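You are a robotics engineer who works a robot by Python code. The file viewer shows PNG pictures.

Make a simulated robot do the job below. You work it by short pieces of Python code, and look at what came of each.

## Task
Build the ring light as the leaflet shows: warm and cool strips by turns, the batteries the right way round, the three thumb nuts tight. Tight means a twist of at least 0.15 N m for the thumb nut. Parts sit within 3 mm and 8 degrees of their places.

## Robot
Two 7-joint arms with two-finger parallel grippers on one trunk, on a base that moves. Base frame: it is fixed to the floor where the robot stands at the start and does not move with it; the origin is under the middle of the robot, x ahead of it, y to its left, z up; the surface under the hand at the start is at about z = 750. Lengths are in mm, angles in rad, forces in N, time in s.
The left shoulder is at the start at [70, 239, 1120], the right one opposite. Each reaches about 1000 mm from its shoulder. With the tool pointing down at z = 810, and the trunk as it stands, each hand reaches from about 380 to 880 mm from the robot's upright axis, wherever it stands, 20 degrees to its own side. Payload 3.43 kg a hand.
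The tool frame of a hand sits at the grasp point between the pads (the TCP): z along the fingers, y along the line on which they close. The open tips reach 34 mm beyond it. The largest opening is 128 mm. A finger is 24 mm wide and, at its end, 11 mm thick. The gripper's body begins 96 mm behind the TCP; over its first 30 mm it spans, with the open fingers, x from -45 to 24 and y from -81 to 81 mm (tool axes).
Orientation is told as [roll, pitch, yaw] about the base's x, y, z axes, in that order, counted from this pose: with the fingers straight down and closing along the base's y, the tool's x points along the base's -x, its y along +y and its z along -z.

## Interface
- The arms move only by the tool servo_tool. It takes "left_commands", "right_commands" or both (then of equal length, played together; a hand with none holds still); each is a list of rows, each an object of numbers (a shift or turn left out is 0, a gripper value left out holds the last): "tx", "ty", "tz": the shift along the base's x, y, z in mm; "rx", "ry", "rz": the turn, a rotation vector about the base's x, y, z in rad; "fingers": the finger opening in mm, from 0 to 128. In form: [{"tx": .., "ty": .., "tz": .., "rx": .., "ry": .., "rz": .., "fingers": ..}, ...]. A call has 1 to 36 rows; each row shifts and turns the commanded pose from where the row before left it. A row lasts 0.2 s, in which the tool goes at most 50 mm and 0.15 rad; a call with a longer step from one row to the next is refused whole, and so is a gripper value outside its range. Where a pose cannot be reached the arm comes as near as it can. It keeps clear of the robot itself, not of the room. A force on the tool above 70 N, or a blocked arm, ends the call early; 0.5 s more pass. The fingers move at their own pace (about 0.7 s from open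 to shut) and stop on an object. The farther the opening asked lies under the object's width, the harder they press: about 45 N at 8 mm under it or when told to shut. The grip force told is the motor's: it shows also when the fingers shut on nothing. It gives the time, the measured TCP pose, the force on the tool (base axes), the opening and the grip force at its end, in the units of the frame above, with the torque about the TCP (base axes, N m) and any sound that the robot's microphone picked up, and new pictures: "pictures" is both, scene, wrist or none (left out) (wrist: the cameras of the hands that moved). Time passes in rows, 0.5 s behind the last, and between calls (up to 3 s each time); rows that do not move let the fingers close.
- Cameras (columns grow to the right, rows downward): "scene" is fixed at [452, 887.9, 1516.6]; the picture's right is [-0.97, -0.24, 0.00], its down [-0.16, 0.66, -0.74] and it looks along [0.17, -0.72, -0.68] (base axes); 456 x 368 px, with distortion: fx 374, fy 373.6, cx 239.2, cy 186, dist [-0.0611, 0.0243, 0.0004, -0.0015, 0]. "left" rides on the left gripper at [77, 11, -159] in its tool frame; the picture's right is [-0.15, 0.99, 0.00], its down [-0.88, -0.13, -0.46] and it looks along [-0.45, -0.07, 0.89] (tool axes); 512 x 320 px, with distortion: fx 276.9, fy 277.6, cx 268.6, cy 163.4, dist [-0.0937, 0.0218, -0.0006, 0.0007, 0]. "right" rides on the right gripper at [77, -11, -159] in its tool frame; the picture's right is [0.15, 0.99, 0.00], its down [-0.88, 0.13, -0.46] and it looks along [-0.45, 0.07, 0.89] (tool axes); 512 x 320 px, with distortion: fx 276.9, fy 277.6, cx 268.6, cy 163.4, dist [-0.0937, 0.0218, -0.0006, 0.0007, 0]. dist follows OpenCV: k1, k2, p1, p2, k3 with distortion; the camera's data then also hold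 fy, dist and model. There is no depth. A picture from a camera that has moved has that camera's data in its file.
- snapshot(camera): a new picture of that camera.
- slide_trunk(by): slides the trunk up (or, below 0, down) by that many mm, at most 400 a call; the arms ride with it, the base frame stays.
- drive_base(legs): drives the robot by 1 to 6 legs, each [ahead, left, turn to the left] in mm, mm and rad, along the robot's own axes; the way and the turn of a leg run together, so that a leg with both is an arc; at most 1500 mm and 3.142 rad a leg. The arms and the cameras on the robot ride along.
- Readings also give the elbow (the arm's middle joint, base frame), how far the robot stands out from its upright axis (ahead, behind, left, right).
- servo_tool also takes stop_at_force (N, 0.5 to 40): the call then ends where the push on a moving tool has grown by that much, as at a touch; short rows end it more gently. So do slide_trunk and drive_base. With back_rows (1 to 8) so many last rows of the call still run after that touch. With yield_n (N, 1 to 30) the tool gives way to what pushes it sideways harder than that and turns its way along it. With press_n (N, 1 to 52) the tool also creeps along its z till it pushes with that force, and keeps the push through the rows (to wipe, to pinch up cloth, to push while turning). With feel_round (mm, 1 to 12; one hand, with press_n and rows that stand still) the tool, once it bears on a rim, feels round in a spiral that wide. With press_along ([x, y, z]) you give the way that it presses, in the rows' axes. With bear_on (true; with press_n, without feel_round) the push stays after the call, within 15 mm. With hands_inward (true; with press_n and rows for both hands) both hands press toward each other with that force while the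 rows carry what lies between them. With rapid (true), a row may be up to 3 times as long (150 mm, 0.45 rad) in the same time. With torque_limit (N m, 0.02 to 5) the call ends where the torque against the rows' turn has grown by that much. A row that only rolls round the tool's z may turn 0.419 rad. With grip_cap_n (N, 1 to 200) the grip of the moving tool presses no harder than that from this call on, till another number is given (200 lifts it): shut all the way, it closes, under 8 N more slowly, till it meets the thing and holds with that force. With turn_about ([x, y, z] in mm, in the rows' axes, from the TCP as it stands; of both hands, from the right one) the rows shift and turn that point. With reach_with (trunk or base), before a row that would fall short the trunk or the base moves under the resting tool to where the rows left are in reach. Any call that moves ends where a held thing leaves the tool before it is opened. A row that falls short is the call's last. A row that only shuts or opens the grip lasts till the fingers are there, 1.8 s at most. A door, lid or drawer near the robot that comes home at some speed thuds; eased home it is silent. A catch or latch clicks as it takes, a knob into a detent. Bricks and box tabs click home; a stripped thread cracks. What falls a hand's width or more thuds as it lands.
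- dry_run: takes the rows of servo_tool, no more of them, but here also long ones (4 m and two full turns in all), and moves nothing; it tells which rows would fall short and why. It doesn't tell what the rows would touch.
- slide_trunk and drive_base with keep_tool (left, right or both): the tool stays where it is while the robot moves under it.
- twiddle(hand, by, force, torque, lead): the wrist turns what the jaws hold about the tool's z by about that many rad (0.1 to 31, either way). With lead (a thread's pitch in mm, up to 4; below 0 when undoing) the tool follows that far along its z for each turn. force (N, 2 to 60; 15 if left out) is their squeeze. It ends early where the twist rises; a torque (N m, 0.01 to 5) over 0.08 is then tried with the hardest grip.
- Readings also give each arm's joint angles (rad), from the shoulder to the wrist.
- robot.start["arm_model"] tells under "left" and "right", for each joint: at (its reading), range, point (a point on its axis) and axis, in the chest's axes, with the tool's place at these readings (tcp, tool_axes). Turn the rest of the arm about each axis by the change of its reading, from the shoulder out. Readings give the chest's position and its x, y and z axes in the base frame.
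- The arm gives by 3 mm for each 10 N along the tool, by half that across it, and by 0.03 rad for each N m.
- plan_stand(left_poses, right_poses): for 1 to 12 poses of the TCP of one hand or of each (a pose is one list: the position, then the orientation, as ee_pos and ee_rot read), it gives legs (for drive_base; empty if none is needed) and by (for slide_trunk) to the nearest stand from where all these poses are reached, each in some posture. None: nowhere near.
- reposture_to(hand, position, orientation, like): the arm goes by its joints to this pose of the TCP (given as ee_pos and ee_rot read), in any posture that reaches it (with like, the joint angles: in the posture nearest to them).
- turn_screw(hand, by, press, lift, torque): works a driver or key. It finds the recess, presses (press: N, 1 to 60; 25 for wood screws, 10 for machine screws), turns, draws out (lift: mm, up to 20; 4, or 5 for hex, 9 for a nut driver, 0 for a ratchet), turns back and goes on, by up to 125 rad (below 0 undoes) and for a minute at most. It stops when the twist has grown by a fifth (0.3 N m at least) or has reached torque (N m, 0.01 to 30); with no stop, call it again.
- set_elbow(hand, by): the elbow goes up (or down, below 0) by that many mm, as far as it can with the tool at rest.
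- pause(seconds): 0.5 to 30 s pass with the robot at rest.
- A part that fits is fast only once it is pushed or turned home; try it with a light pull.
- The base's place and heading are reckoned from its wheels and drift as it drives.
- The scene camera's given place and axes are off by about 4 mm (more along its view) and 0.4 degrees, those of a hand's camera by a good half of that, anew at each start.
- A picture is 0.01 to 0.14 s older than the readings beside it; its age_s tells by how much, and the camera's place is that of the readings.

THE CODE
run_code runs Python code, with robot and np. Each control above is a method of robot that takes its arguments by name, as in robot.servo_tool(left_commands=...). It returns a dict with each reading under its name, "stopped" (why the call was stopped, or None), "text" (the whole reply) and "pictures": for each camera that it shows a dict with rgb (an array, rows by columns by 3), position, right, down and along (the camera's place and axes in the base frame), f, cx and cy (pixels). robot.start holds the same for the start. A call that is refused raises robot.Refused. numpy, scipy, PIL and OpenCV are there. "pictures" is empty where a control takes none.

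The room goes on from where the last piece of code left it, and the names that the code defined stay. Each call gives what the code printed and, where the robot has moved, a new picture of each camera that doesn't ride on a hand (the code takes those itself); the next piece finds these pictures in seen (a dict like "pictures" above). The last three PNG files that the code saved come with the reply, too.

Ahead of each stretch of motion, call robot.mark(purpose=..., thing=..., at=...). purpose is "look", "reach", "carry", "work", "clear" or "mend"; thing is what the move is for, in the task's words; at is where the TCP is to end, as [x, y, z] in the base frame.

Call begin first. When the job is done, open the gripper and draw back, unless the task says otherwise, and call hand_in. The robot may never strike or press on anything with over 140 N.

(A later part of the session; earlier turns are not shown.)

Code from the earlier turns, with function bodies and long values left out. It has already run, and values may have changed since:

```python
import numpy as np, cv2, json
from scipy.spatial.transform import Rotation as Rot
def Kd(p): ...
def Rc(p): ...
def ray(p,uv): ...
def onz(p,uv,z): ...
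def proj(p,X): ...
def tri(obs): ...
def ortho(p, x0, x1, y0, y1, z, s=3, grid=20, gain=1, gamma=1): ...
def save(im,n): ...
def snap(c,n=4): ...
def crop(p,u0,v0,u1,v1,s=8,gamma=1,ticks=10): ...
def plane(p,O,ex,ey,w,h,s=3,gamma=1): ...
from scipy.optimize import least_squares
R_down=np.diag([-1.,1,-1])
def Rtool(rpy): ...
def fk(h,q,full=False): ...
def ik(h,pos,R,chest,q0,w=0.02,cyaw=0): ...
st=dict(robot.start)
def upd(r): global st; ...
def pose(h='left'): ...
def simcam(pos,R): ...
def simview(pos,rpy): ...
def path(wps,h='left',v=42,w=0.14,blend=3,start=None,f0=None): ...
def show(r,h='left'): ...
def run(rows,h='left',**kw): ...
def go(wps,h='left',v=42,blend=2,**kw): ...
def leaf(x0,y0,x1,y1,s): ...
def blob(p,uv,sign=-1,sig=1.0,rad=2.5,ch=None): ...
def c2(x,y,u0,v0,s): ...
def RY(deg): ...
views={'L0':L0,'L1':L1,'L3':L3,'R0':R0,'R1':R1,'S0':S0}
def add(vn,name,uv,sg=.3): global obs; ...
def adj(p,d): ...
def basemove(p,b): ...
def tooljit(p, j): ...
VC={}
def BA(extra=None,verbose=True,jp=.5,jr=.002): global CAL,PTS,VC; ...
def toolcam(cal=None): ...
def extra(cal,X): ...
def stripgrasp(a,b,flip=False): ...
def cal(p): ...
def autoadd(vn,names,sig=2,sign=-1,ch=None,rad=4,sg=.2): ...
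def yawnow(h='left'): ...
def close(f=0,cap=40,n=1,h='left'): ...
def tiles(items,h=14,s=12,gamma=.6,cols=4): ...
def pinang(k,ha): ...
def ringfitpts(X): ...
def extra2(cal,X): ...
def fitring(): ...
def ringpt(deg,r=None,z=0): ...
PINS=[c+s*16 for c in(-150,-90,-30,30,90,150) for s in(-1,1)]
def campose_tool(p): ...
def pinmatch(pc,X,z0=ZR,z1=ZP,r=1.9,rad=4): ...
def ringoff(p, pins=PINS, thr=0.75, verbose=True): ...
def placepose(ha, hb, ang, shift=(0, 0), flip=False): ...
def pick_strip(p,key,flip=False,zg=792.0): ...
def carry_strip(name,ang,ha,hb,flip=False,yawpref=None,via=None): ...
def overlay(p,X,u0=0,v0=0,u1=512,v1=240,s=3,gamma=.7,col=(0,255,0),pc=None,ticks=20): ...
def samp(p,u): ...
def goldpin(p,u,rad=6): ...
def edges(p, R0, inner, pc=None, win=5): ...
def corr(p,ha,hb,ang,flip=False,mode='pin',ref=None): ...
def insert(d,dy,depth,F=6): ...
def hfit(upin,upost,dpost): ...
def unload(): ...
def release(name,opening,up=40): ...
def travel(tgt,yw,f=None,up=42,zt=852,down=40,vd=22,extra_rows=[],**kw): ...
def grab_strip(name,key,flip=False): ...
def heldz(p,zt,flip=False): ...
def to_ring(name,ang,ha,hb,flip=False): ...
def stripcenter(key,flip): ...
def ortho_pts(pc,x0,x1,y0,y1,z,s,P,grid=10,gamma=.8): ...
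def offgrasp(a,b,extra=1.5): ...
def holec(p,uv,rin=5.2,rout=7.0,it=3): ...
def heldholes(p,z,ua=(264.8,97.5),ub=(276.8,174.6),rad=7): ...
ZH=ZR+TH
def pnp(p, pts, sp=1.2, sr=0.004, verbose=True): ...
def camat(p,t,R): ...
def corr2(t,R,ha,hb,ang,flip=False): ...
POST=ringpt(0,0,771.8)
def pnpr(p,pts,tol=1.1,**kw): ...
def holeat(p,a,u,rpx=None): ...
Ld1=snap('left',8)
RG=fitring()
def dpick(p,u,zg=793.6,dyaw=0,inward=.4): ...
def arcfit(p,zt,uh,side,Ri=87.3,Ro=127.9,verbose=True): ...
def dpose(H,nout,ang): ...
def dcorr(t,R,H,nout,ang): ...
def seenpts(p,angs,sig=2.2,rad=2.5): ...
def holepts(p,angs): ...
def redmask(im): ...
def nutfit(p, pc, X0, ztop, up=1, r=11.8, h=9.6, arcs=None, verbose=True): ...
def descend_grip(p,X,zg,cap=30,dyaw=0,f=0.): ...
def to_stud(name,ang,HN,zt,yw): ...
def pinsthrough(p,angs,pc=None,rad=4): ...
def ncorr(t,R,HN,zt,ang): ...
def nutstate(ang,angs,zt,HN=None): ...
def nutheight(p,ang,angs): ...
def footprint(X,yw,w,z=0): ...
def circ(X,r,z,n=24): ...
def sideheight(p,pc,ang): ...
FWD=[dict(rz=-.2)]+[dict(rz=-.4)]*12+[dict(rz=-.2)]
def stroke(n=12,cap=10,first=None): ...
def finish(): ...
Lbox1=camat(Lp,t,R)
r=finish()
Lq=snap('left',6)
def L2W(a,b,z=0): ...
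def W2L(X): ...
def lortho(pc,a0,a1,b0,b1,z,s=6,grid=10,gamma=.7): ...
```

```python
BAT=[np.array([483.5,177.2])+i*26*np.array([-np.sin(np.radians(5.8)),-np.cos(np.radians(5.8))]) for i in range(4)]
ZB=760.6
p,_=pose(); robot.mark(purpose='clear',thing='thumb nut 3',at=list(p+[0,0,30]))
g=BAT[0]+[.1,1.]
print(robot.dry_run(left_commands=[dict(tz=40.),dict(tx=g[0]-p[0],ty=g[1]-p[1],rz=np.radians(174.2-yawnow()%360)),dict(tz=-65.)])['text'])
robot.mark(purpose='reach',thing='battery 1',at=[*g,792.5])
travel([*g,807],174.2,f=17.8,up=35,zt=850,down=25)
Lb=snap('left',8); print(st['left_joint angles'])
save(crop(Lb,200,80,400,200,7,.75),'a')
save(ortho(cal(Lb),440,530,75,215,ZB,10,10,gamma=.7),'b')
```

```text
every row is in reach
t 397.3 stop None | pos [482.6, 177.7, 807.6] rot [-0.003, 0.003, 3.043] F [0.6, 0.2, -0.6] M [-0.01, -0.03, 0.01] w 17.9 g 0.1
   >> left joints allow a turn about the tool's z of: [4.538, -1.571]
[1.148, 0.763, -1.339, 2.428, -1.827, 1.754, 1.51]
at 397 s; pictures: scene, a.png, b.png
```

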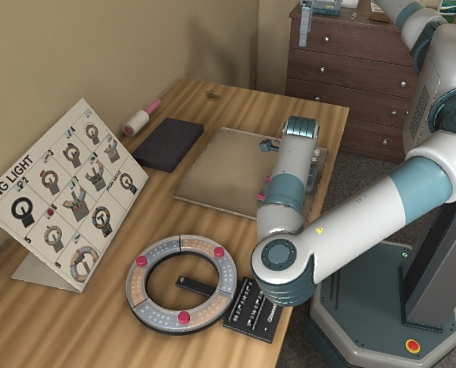

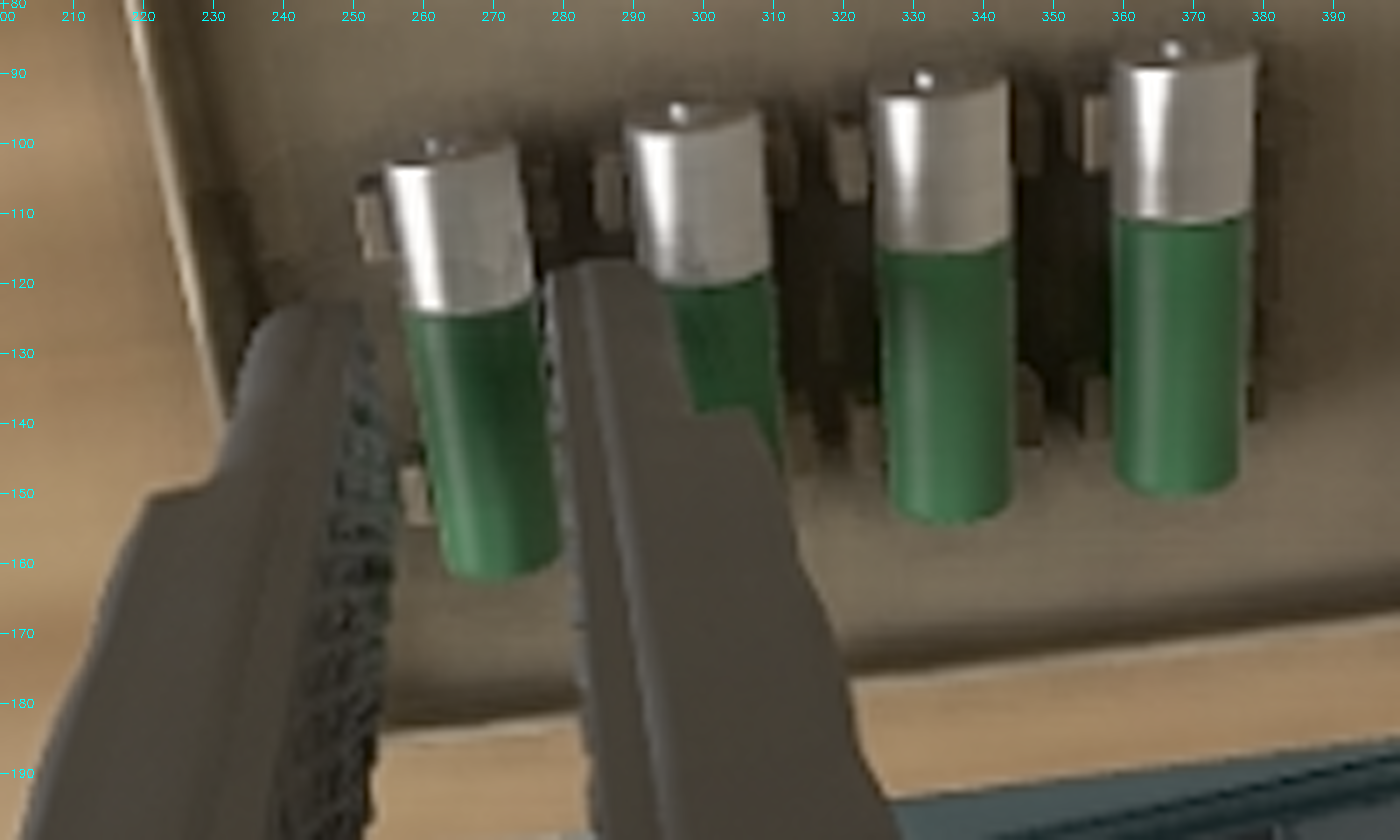

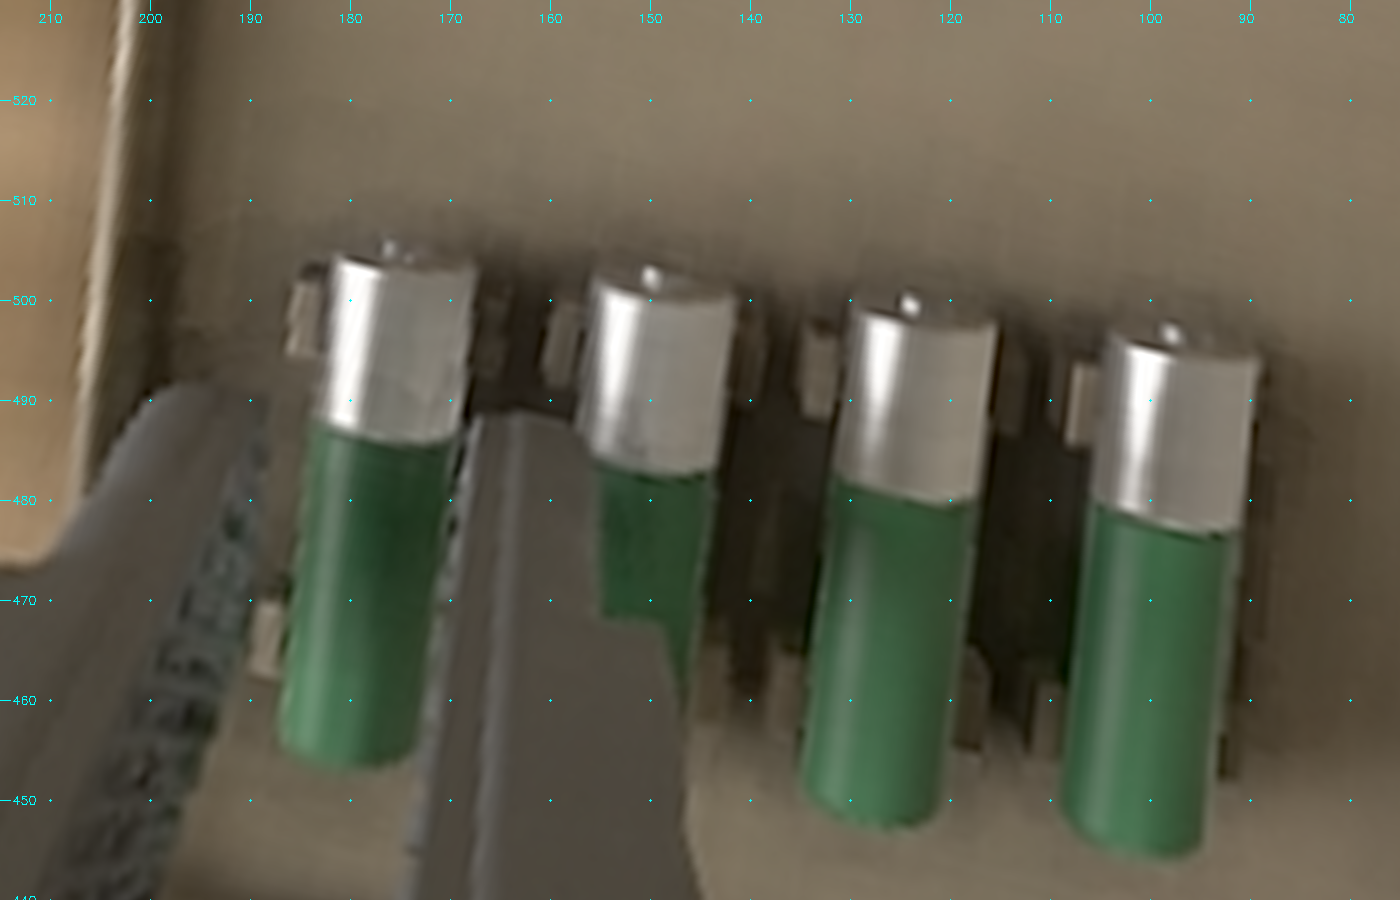

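```python
RB=7.1
def green(im): return np.clip(((im[...,1]-im[...,0])/(im.sum(-1)+12)-.02)/.10,0,1)
def batfit(p,pc,C,dirdeg,z,up=1,verbose=True,ss=(4,0,-4,-16,-20)):
    # C: centre guess; dirdeg: direction of the plus end. Returns centre (with nub) and direction
    C=np.array(C[:2],float); th=np.radians(dirdeg)
    for it in range(3):
        e=np.array([np.cos(th),np.sin(th)]); n=np.array([-e[1],e[0]]); rows=[]
        for s in ss:
            tt=np.arange(-11,11.01,.1); m=green(samp(p,proj(pc,np.c_[C+s*e+tt[:,None]*n,np.full(len(tt),z)])[None])[0])
            m=np.clip(m/max(np.percentile(m,75),.2),0,1); w=m.sum()*.1
            if 13<w<16.5: rows.append((s,(m*tt).sum()/m.sum(),w))
        rows=np.array(rows).reshape(-1,3)
        if len(rows):
            A=np.c_[np.ones(len(rows)),rows[:,0]]; x=np.linalg.solve(A.T@A+np.diag([0,150.]),A.T@rows[:,1]); C=C+x[0]*n; th+=x[1]*(it==0)
        tt=np.arange(-5,5.01,.1); v=[]
        for o in(-1,0,1):
            m=green(samp(p,proj(pc,np.c_[C+o*n+(6.4+tt)[:,None]*e,np.full(len(tt),z+up*RB)])[None])[0]); lo,hi=m[-15:].mean(),m[:15].mean(); v.append(tt[0]+.1*np.clip((m-lo)/(hi-lo),0,1).sum())
        C=C+np.mean(v)*e
    if verbose: print('cell',C.round(2),'dir',np.degrees(th).round(2),'rows',rows.round(1).tolist())
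    return C,np.degrees(th)
pc=cal(Lb)
for i in (3,2,0): C,th=batfit(Lb,pc,BAT[i]-[1.5,0],-5.8,ZB)
def bat_descend(p,C,side,zg=792.3,dyaw=0.):
    tp,TR=campose_tool(p); d=C+side*np.array([.1,1.])*1.0-tp[:2]; dz=zg-(tp[2]+pose()[0][2])/2; print('pick',d.round(2),round(dz,1))
    return run([dict(tx=d[0],ty=d[1],tz=-2.,rz=np.radians(dyaw))]+[dict(tz=(dz+2)/4)]*4,stop_at_force=7)
r=bat_descend(Lb,C,1)
Lg=snap('left',6); zt=(campose_tool(Lg)[0][2]+pose()[0][2])/2-ZB; print(zt)
batfit(Lg,toolcam(),[0,1],0,zt,up=-1)
save(crop(Lg,200,80,400,200,7,.7),'a')
```

```text
cell [473.33 100.05] dir -5.22 rows [[0.0, -0.1, 15.3], [-4.0, 0.1, 15.7], [-16.0, -0.2, 14.3], [-20.0, -0.2, 14.2]]
cell [476.05 125.22] dir -6.64 rows [[0.0, -0.2, 14.2], [-4.0, 0.2, 14.4], [-16.0, 0.1, 14.1], [-20.0, 0.1, 13.9]]
cell [481.64 176.75] dir -7.89 rows [[0.0, -0.0, 13.5], [-4.0, -0.1, 13.3], [-16.0, 0.4, 14.0], [-20.0, 0.2, 13.7]]
pick [0.13 0.27] -15.6
t 398.9 stop stopped in row 5 (left hand): the force on the tool changed by as much as was asked; the commanded pose now lies on the row's line, as far along as the tool got | pos [482.2, 178.6, 798.5] rot [-0.003, 0.003, 3.043] F [0.3, 1.1, -0.4] M [0.01, 0.03, 0.0] w 17.9 g 0.1
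   >> left joints allow a turn about the tool's z of: [4.538, -1.571]
   >> stopped in row 5 (left hand): the force on the tool changed by as much as was asked; the commanded pose now lies on the row's line, as far along as the tool got
37.40047277917506
cell [1.13 0.25] dir -0.02 rows [[-16.0, -0.0, 13.2], [-20.0, 0.1, 13.7]]
at 399 s; pictures: scene, a.png
```

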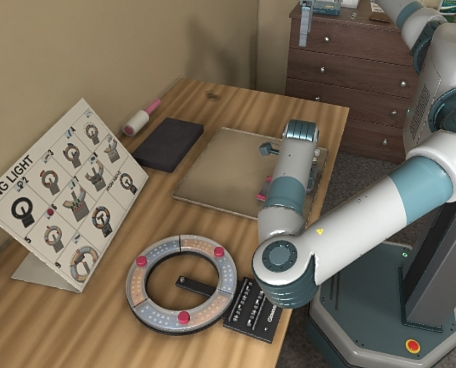

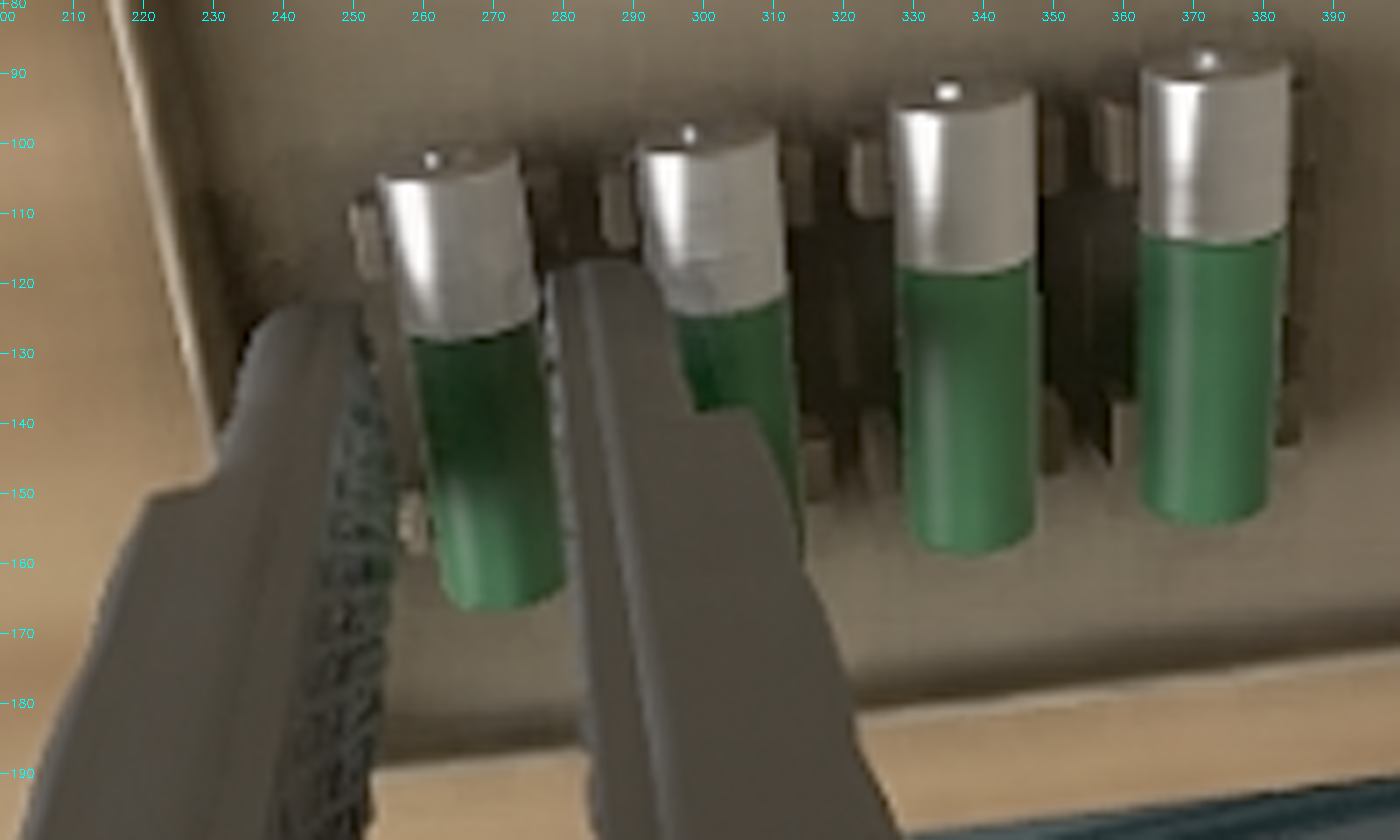

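```python
r=run([dict(tx=.1+.8,ty=1.2,tz=.5),dict(tz=-2.2),dict(tz=-2.2),dict(tz=-2.2),{}],stop_at_force=10)
Lg=snap('left',6); zt=(campose_tool(Lg)[0][2]+pose()[0][2])/2-ZB; print(zt)
for y in(1,27,53): batfit(Lg,toolcam(),[0,y],0,zt,up=-1)
save(crop(Lg,200,80,400,200,7,.7),'a')
```

```text
t 400.1 stop None | pos [483.5, 179.2, 794.8] rot [-0.003, 0.003, 3.043] F [0.8, 2.1, 7.3] M [-0.02, 0.09, -0.02] w 17.5 g 0.1
   >> left joints allow a turn about the tool's z of: [4.538, -1.571]
34.40824821642502
cell [1.39 0.59] dir 0.0 rows [[-20.0, 0.0, 13.3]]
cell [-0.04 27.  ] dir 0.0 rows []
cell [ 0.72 53.35] dir 0.89 rows [[0.0, 0.1, 13.9], [-4.0, -0.1, 14.7], [-16.0, -0.2, 14.0], [-20.0, -0.2, 13.9]]
at 400 s; pictures: scene, a.png
```

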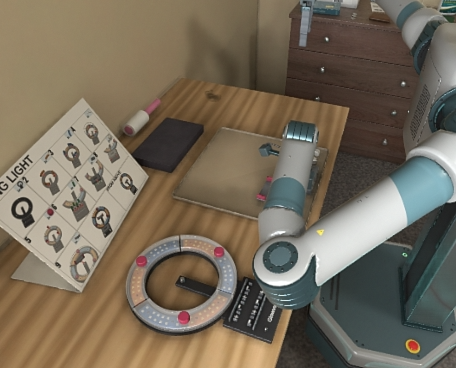

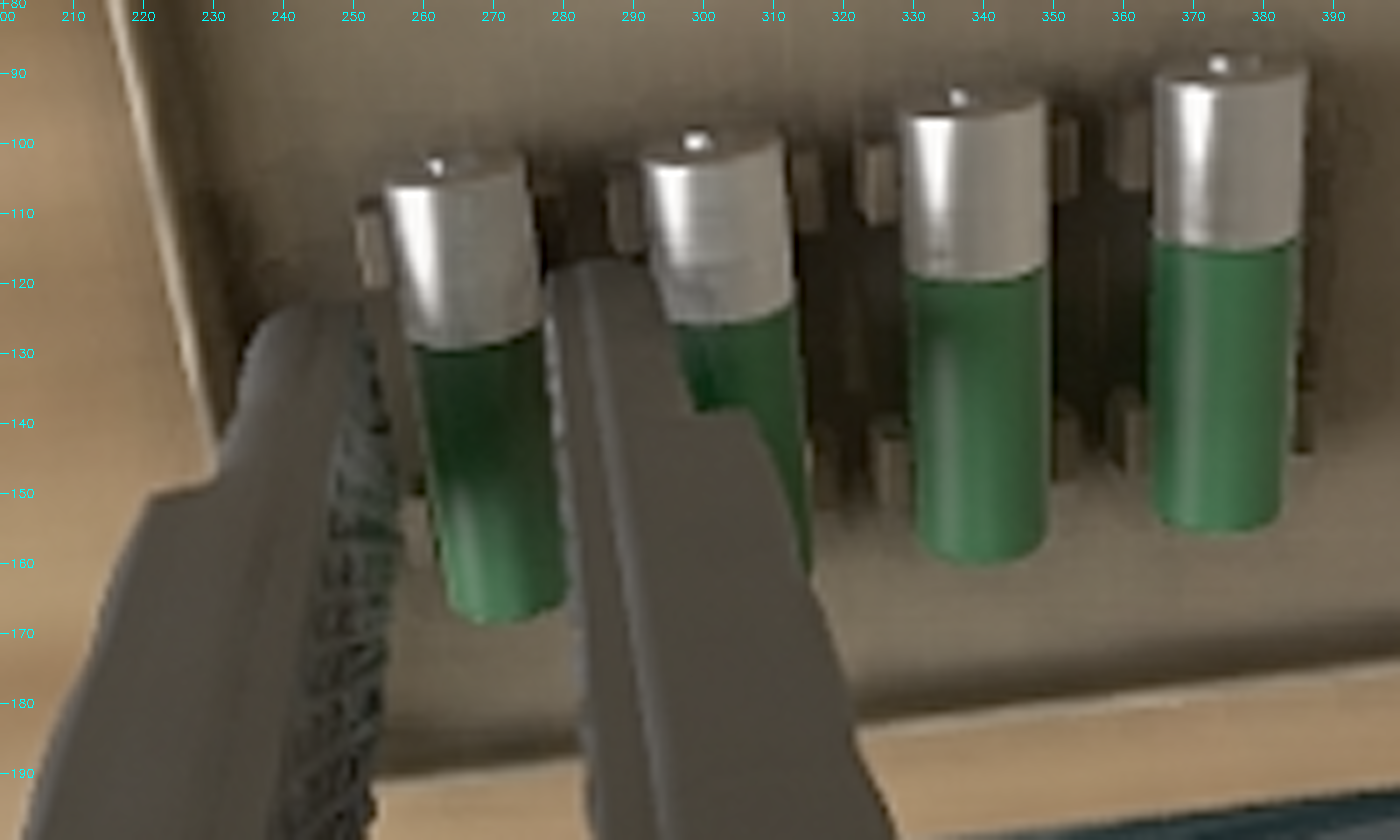

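```python
tc=toolcam(); print('pegs in tool frame',onz(tc,[(253,109.5),(253.5,120),(258,150.5),(259.5,160)],34.2).round(1))
r=close(cap=15)
Lg=snap('left',6); Cg,thg=batfit(Lg,tc,[1,0],0,33.6,up=-1)
robot.mark(purpose='carry',thing='battery 1',at=[*L2W(-167.7,39)[:2],803])
r=run([dict(tz=4.),dict(tz=9.),dict(tz=12.)])
Lh=snap('left',6); Ch,thh=batfit(Lh,tc,[1,0],0,33.6,up=-1)
save(np.hstack([crop(Lg,225,85,325,185,7,.7),crop(Lh,225,85,325,185,7,.7)]),'a')
```

```text
pegs in tool frame [[ 21.3  -6.6  34.2]
 [ 13.7  -7.6  34.2]
 [-10.4  -8.3  34.2]
 [-18.5  -8.5  34.2]]
t 400.9 stop None | pos [483.4, 178.0, 795.9] rot [-0.002, 0.001, 3.04] F [-0.8, -0.8, 7.5] M [-0.04, 0.15, 0.0] w 13.7 g 12.3
   >> left joints allow a turn about the tool's z of: [4.538, -1.571]
cell [1.45 0.  ] dir 0.0 rows []
t 402.0 stop None | pos [481.9, 179.6, 816.1] rot [-0.003, 0.002, 3.041] F [-0.4, 0.4, 0.2] M [0.01, 0.01, -0.01] w 13.6 g 11.7
   >> left joints allow a turn about the tool's z of: [4.538, -1.571]
cell [ 1.77 -1.28] dir 0.17 rows [[0.0, 0.0, 14.0], [-4.0, -0.1, 13.4]]
at 402 s; pictures: scene, a.png
```

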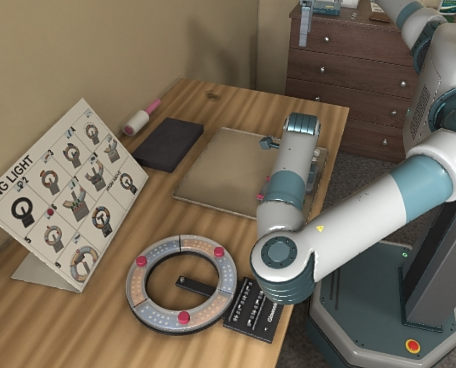

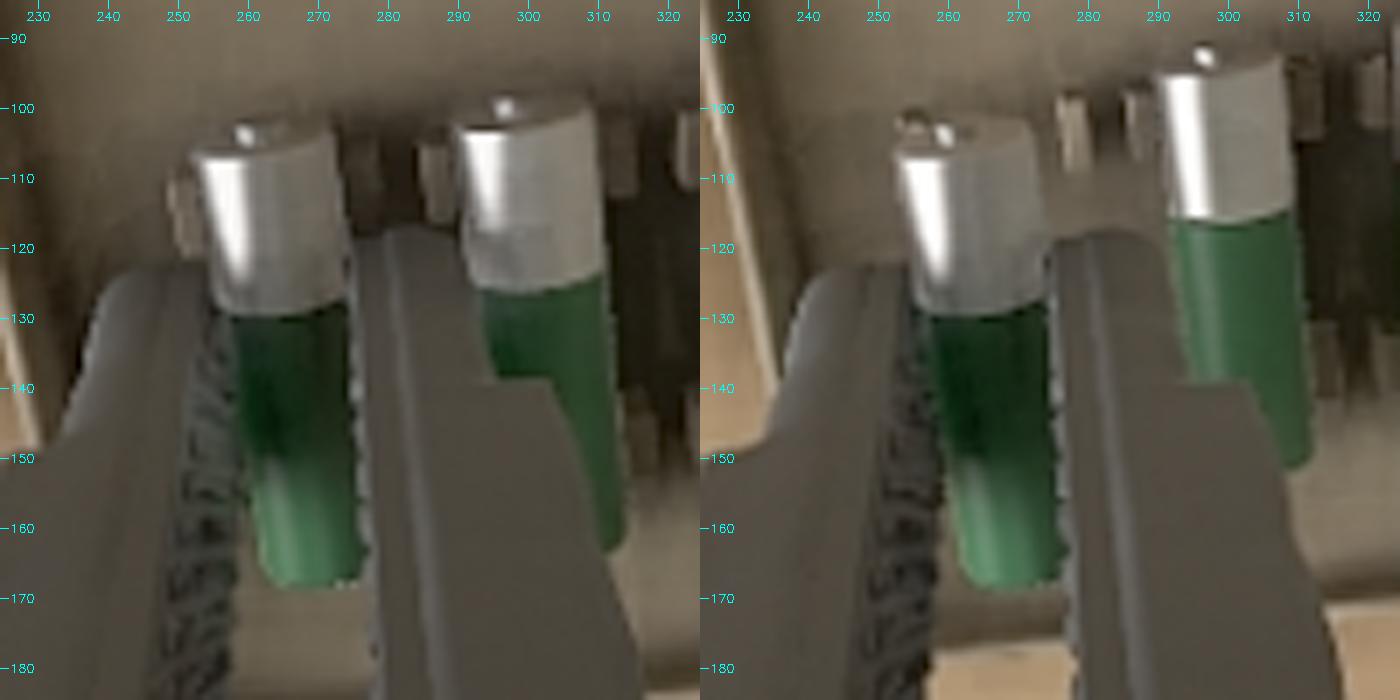

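```python
A0=-167.7; YW=np.degrees(RG[2])+180
def to_slot(b,Cx,zt,yw,up=12,zt_=845):
    pos=L2W(A0,b)[:2]-(RY(yw)@[Cx,0,0])[:2]
    return travel([*pos,782+zt],yw,up=up,zt=zt_,down=18,vd=14)
zt=33.6
to_slot(39,1.7,zt,YW)
Lp=snap('left',8); pc=cal(Lp)
def boxpts():
    P=[L2W(A0+s*27.6,b,771.8) for s in(1,-1) for b in(55.5,-55.5)]+[L2W(A0+s*16.2,b,762) for s,b in((1,39),(-1,13),(1,-13),(-1,-39))]+[L2W(-220.6,b,774) for b in(47,-47)]
    return np.array(P)
save(overlay(Lp,boxpts(),215,60,435,225,7,pc=pc,ticks=10),'a')
save(lortho(pc,-235,-125,-70,70,771.8,9,5),'b')
```

```text
t 405.1 stop None | pos [536.3, 494.6, 816.6] rot [0.0, -0.001, 3.022] F [0.0, -0.2, -1.1] M [0.02, -0.04, -0.01] w 13.6 g 12.0
   >> left joints allow a turn about the tool's z of: [3.491, -2.443]
at 405 s; pictures: scene, a.png, b.png
```

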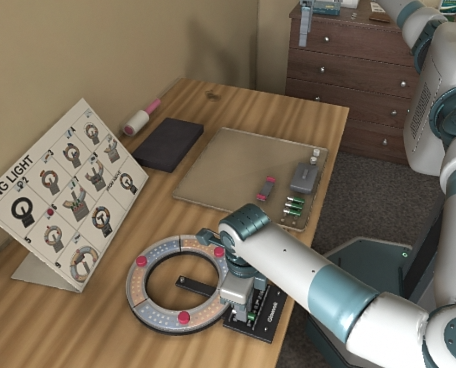

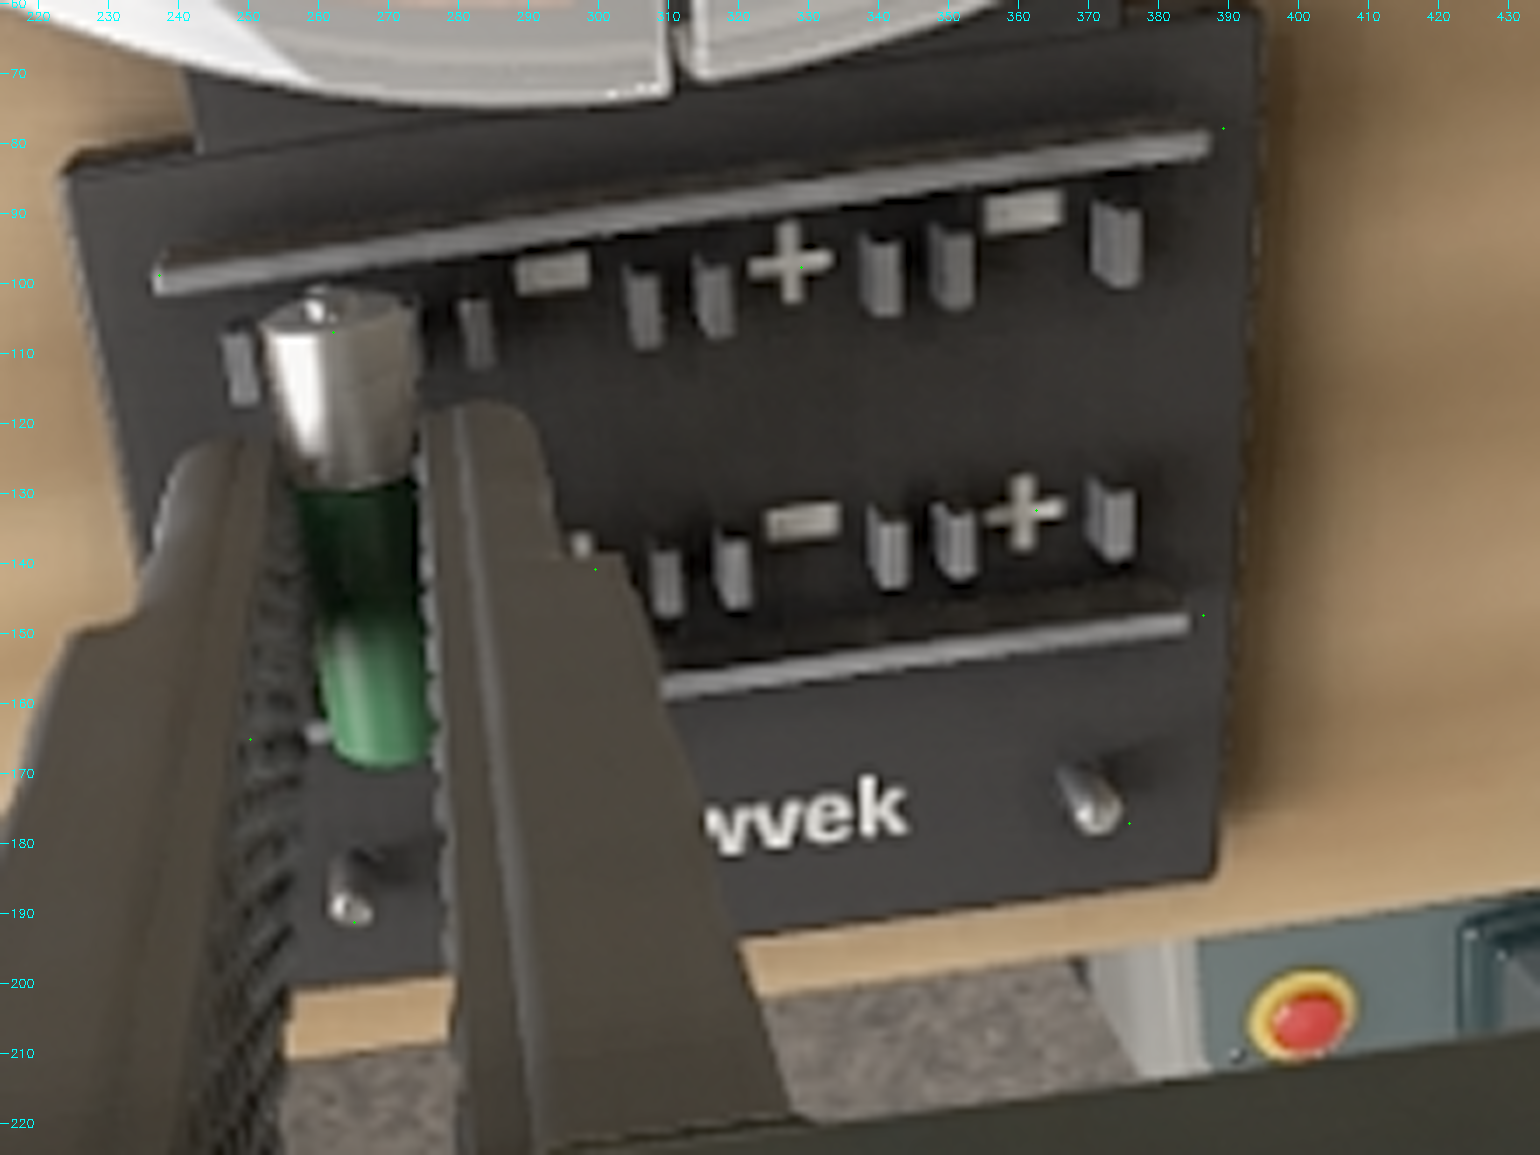

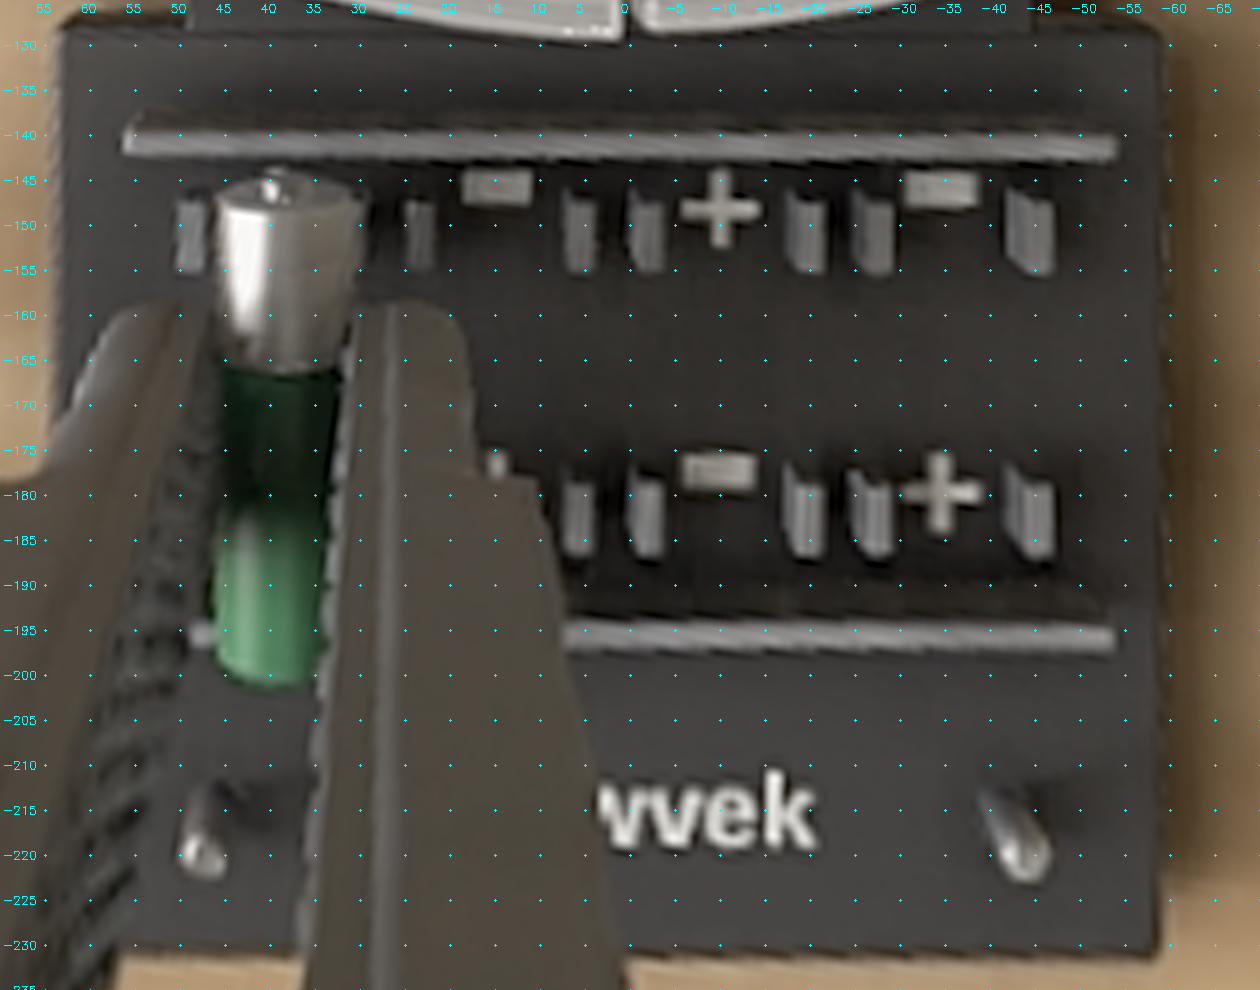

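```python
BOBS={'p':(pc,{'WfL':(237.0,99.6),'WfR':(386.9,79.8),'WnR':(384.1,148.5),'P3':(327.4,97.0),'P4':(360.9,132.7),'SL':(264.6,189.3),'SR':(371.3,175.3),'M2':(293.5,98.4),'M4':(360.7,89.7),'M3':(329.2,134.0)},1.2),
 'b':(Lbox1,{'P1':(138.4,110.6),'P2':(94.0,114.3),'P3':(118.0,156),'P4':(77.7,158.8),'WfL':(151.3,103.2),'WfR':(109,197.3),'WnL':(89.2,66.9),'WnR':(56,169.6),'SL':(57.2,58.8),'SR':(33,147.6),'M1':(105.9,90.9),'M3':(88.0,138.6),'M2':(130.3,135)},.7),
 'l':(VC['L1'],{'P4':(349.2,65.9),'P2':(383.3,65.8),'P3':(364.2,88.0),'P1':(396.7,87.8),'WnR':(341,58.6),'WnL':(415.8,58.4),'WfR':(338,96.3),'WfL':(409.3,95.3),'SR':(348.9,39.6),'SL':(412,40)},1.)}
def boxmodel(x):
    a0,ws,wl,wz,po,sa,sb,sz,mo=x; M={}
    for k,s,b in(('WfL',1,1),('WfR',1,-1),('WnL',-1,1),('WnR',-1,-1)): M[k]=L2W(a0+s*ws,b*wl,wz)
    for i,b in enumerate((39,13,-13,-39)):
        s=1 if i%2==0 else -1; M[f'P{i+1}']=L2W(a0+s*po,b,762); M[f'M{i+1}']=L2W(a0-s*po+mo,b,762)
    M['SL']=L2W(sa,sb,sz);M['SR']=L2W(sa,-sb,sz); return M
def f(x):
    M=boxmodel(x[:9]); r=[]
    for i,(k,(p,o,sp)) in enumerate(BOBS.items()):
        j=x[9+6*i:15+6*i]; q=tooljit(p,j); r+=[((proj(q,np.array([M[n] for n in o]))-np.array(list(o.values())))/.35).ravel(),j[:3]/sp,j[3:]/.003]
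    return np.concatenate(r)
s=least_squares(f,np.r_[A0,27.6,55,772,16.2,-220.6,46,773,2.5,np.zeros(18)],x_scale='jac',loss='soft_l1'); BX=s.x[:9]; BM=boxmodel(BX); A0=BX[0]
print(BX.round(2),s.x[9:].round(3),np.sqrt(np.mean(s.fun**2)))
t,R,e=pnpr(Lp,[(BM[k],u,.35) for k,u in BOBS['p'][1].items()])
tc=toolcam(); Ch,thh=batfit(Lp,tc,[1,0],0,zt,up=-1)
def cellwire(C,z,sgn=1):
    P=[]
    for s in(-24.9,6.4,23.7):
        for a in np.linspace(0,2*np.pi,24,endpoint=False): P.append([C[0]+sgn*s,C[1]+RB*np.cos(a),z+RB*np.sin(a)])
    return np.array(P+[[C[0]+sgn*24.9,C[1],z]])
save(np.hstack([overlay(Lp,cellwire([1.7,0],zt),245,95,285,175,14,pc=tc,ticks=10),overlay(Lh,cellwire([1.7,0],zt),245,95,285,175,14,pc=tc,ticks=10)]),'a')
c=t+R@[1.7,0,zt]; print('cell local',W2L(c),c[2],'yaw',np.degrees(Rot.from_matrix(R@R_down).as_euler('xyz')[2])-YW)
```

```text
[-168.38   27.23   54.97  772.66   16.53 -221.84   45.96  770.66    2.87] [-0.276 -0.634  1.021 -0.001  0.001  0.004  0.142  0.182  0.057 -0.003  0.001 -0.004 -0.053  0.407 -0.271  0.001  0.001  0.001] 1.0301583136178547
pnp [-0.55 -1.03  1.07] [-0.0007  0.0019  0.0044] res [[-0.2, -0.0], [0.1, -0.4], [-0.0, -0.7], [-0.0, 0.6], [-0.2, 0.4], [0.4, -0.2], [-0.0, 0.6], [0.1, 0.0], [0.1, -0.1], [-0.0, -0.1]]
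cell [1.54 0.  ] dir 0.0 rows []
cell local [-166.87686492   36.60230877] 783.8059781752843 yaw 0.5356381327158886
at 405 s; pictures: a.png
```

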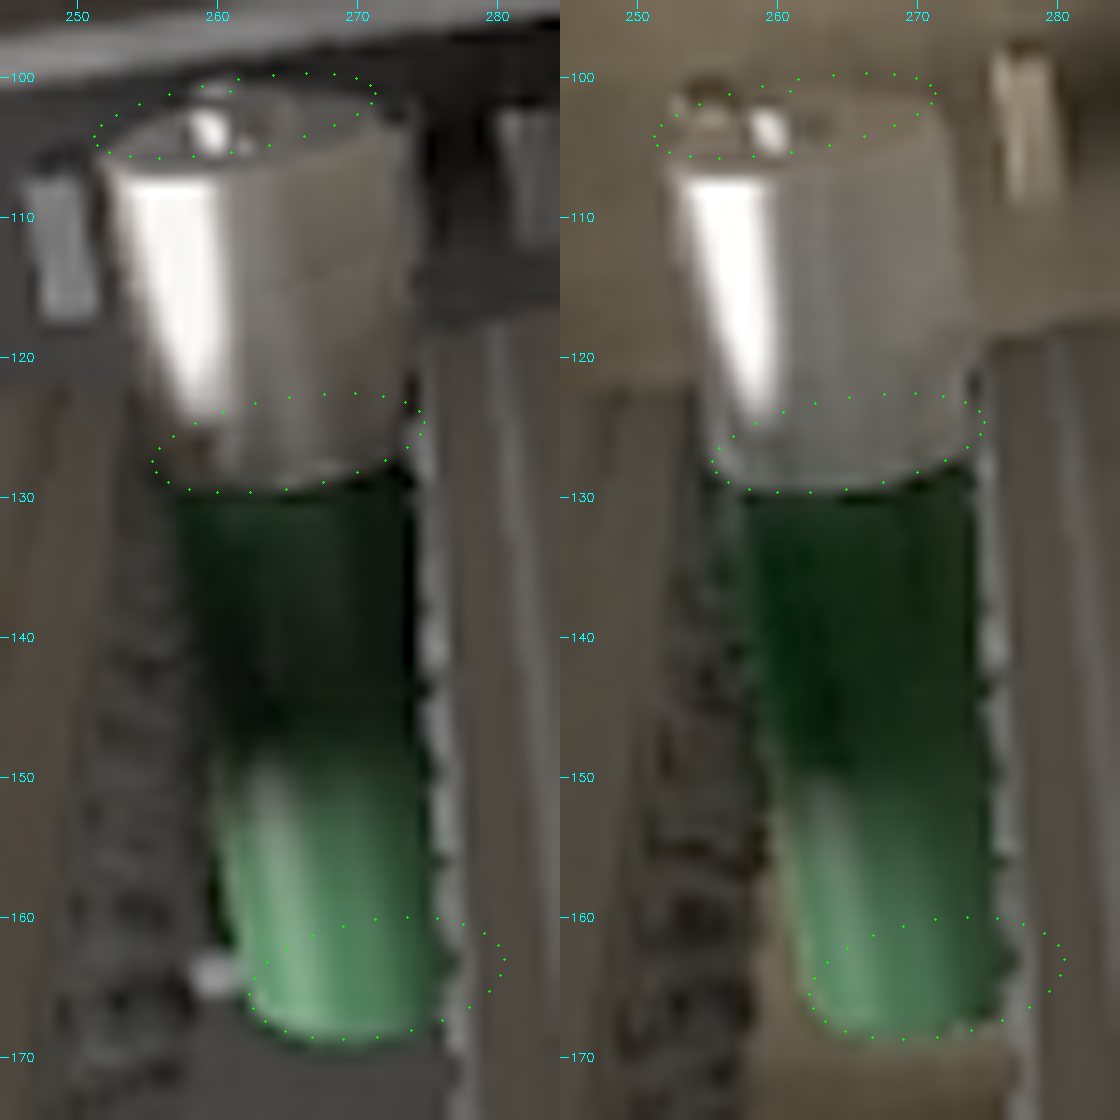

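```python
def slotcorr(t,R,C,zt,b,yw):
    c=t+R@[C[0],C[1],zt]; d=L2W(A0,b)[:2]-c[:2]; dy=(yw-np.degrees(Rot.from_matrix(R@R_down).as_euler('xyz')[2])+180)%360-180
    print('cell off slot (a,b)',(W2L(c)-[A0,b]).round(2),'axis z',c[2].round(1),'yaw corr',round(dy,2)); return d,dy,c[2]
d,dy,zc=slotcorr(t,R,[1.4,.2],zt,39,YW)
r=insert(d,dy,zc-769.1+4,5)
Lq=snap('left',8); pc=cal(Lq)
save(overlay(Lq,list(BM.values()),215,60,435,225,7,pc=pc,ticks=10),'a')
```

```text
cell off slot (a,b) [ 1.2 -2.6] axis z 783.8 yaw corr -0.54
t 407.5 stop stopped in row 9 (left hand): the force on the tool changed by as much as was asked; the commanded pose now lies on the row's line, as far along as the tool got | pos [536.2, 496.7, 802.2] rot [0.001, -0.002, 3.016] F [0.3, 0.2, -1.0] M [0.0, -0.02, 0.0] w 13.6 g 12.2
   >> left joints allow a turn about the tool's z of: [3.316, -2.443]
   >> stopped in row 9 (left hand): the force on the tool changed by as much as was asked; the commanded pose now lies on the row's line, as far along as the tool got
at 407 s; pictures: scene, a.png
```

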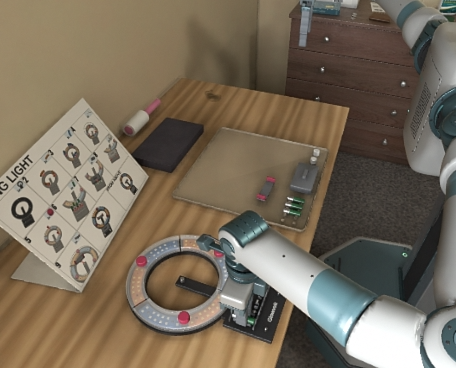

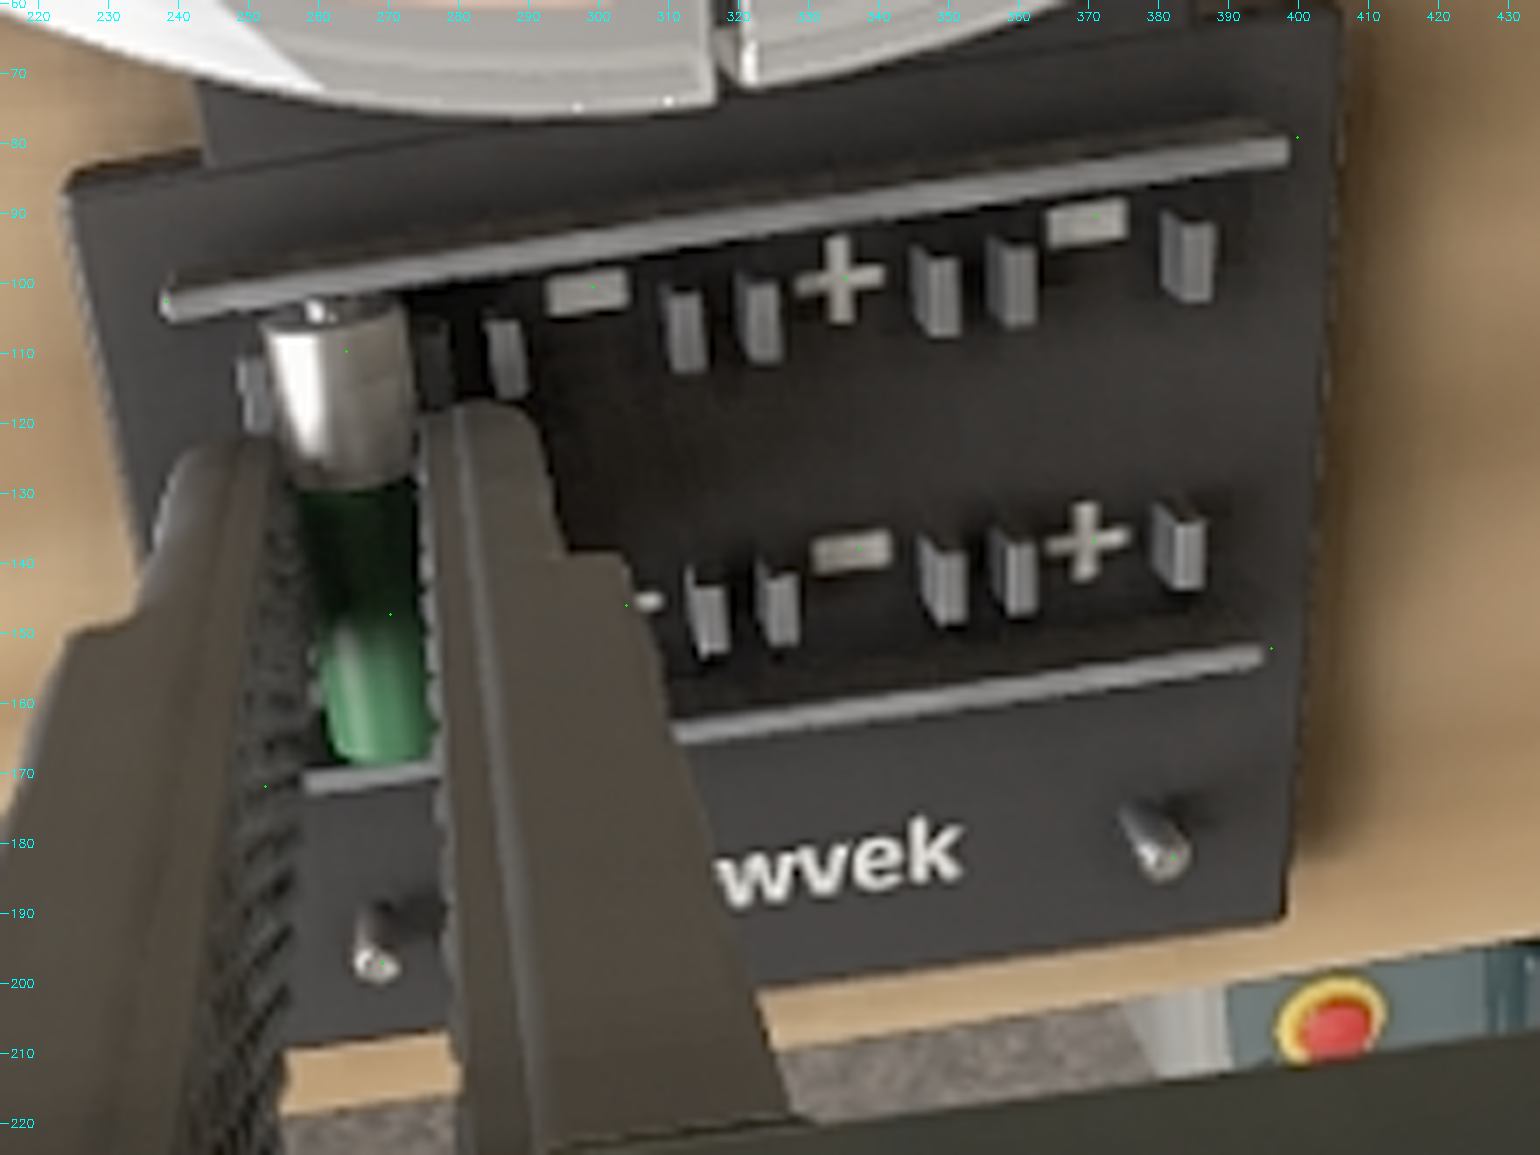

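```python
release('battery 1',18)
La=snap('left',6)
g=BAT[1]+[-1.5+.15,1.3]
robot.mark(purpose='reach',thing='battery 2',at=[*g,794])
travel([*g,806],174.2,up=25,zt=838,down=18,vd=16)
Lb=snap('left',8); pc=cal(Lb)
C,th=batfit(Lb,pc,BAT[1]-[1.5,0],-5.8,ZB); C3,_=batfit(Lb,pc,BAT[2]-[1.5,0],-5.8,ZB); print(campose_tool(Lb)[0])
zt=campose_tool(Lb)[0][2]-ZB; Ct,_=batfit(Lb,tc,[0,1.5],0,zt,up=-1)
save(np.hstack([crop(La,235,90,305,180,9,.7),overlay(Lb,cellwire(Ct,zt),235,85,335,175,9,pc=tc,ticks=10)]),'a')
```

```text
t 407.9 stop None | pos [535.8, 499.5, 802.7] rot [0.001, -0.002, 3.016] F [0.5, -0.2, -0.4] M [-0.03, -0.02, -0.01] w 18.9 g 0.0
   >> left joints allow a turn about the tool's z of: [3.316, -2.443]
t 411.5 stop None | pos [479.4, 151.1, 806.2] rot [-0.002, 0.003, 3.031] F [0.7, 0.4, -0.2] M [0.03, 0.0, 0.02] w 18.9 g 0.0
   >> left joints allow a turn about the tool's z of: [4.712, -1.396]
cell [478.72 151.2 ] dir -7.38 rows [[0.0, 0.1, 13.9], [-4.0, -0.3, 14.9], [-16.0, 0.3, 14.0], [-20.0, 0.5, 13.4]]
cell [476.66 125.47] dir -5.8 rows []
[477.95238977 150.9496635  806.34642166]
cell [ 0.65 -0.22] dir 1.9 rows [[0.0, -0.2, 13.9], [-4.0, 0.3, 14.9], [-16.0, -0.2, 13.9], [-20.0, -0.3, 13.4]]
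at 411 s; pictures: scene, a.png
```

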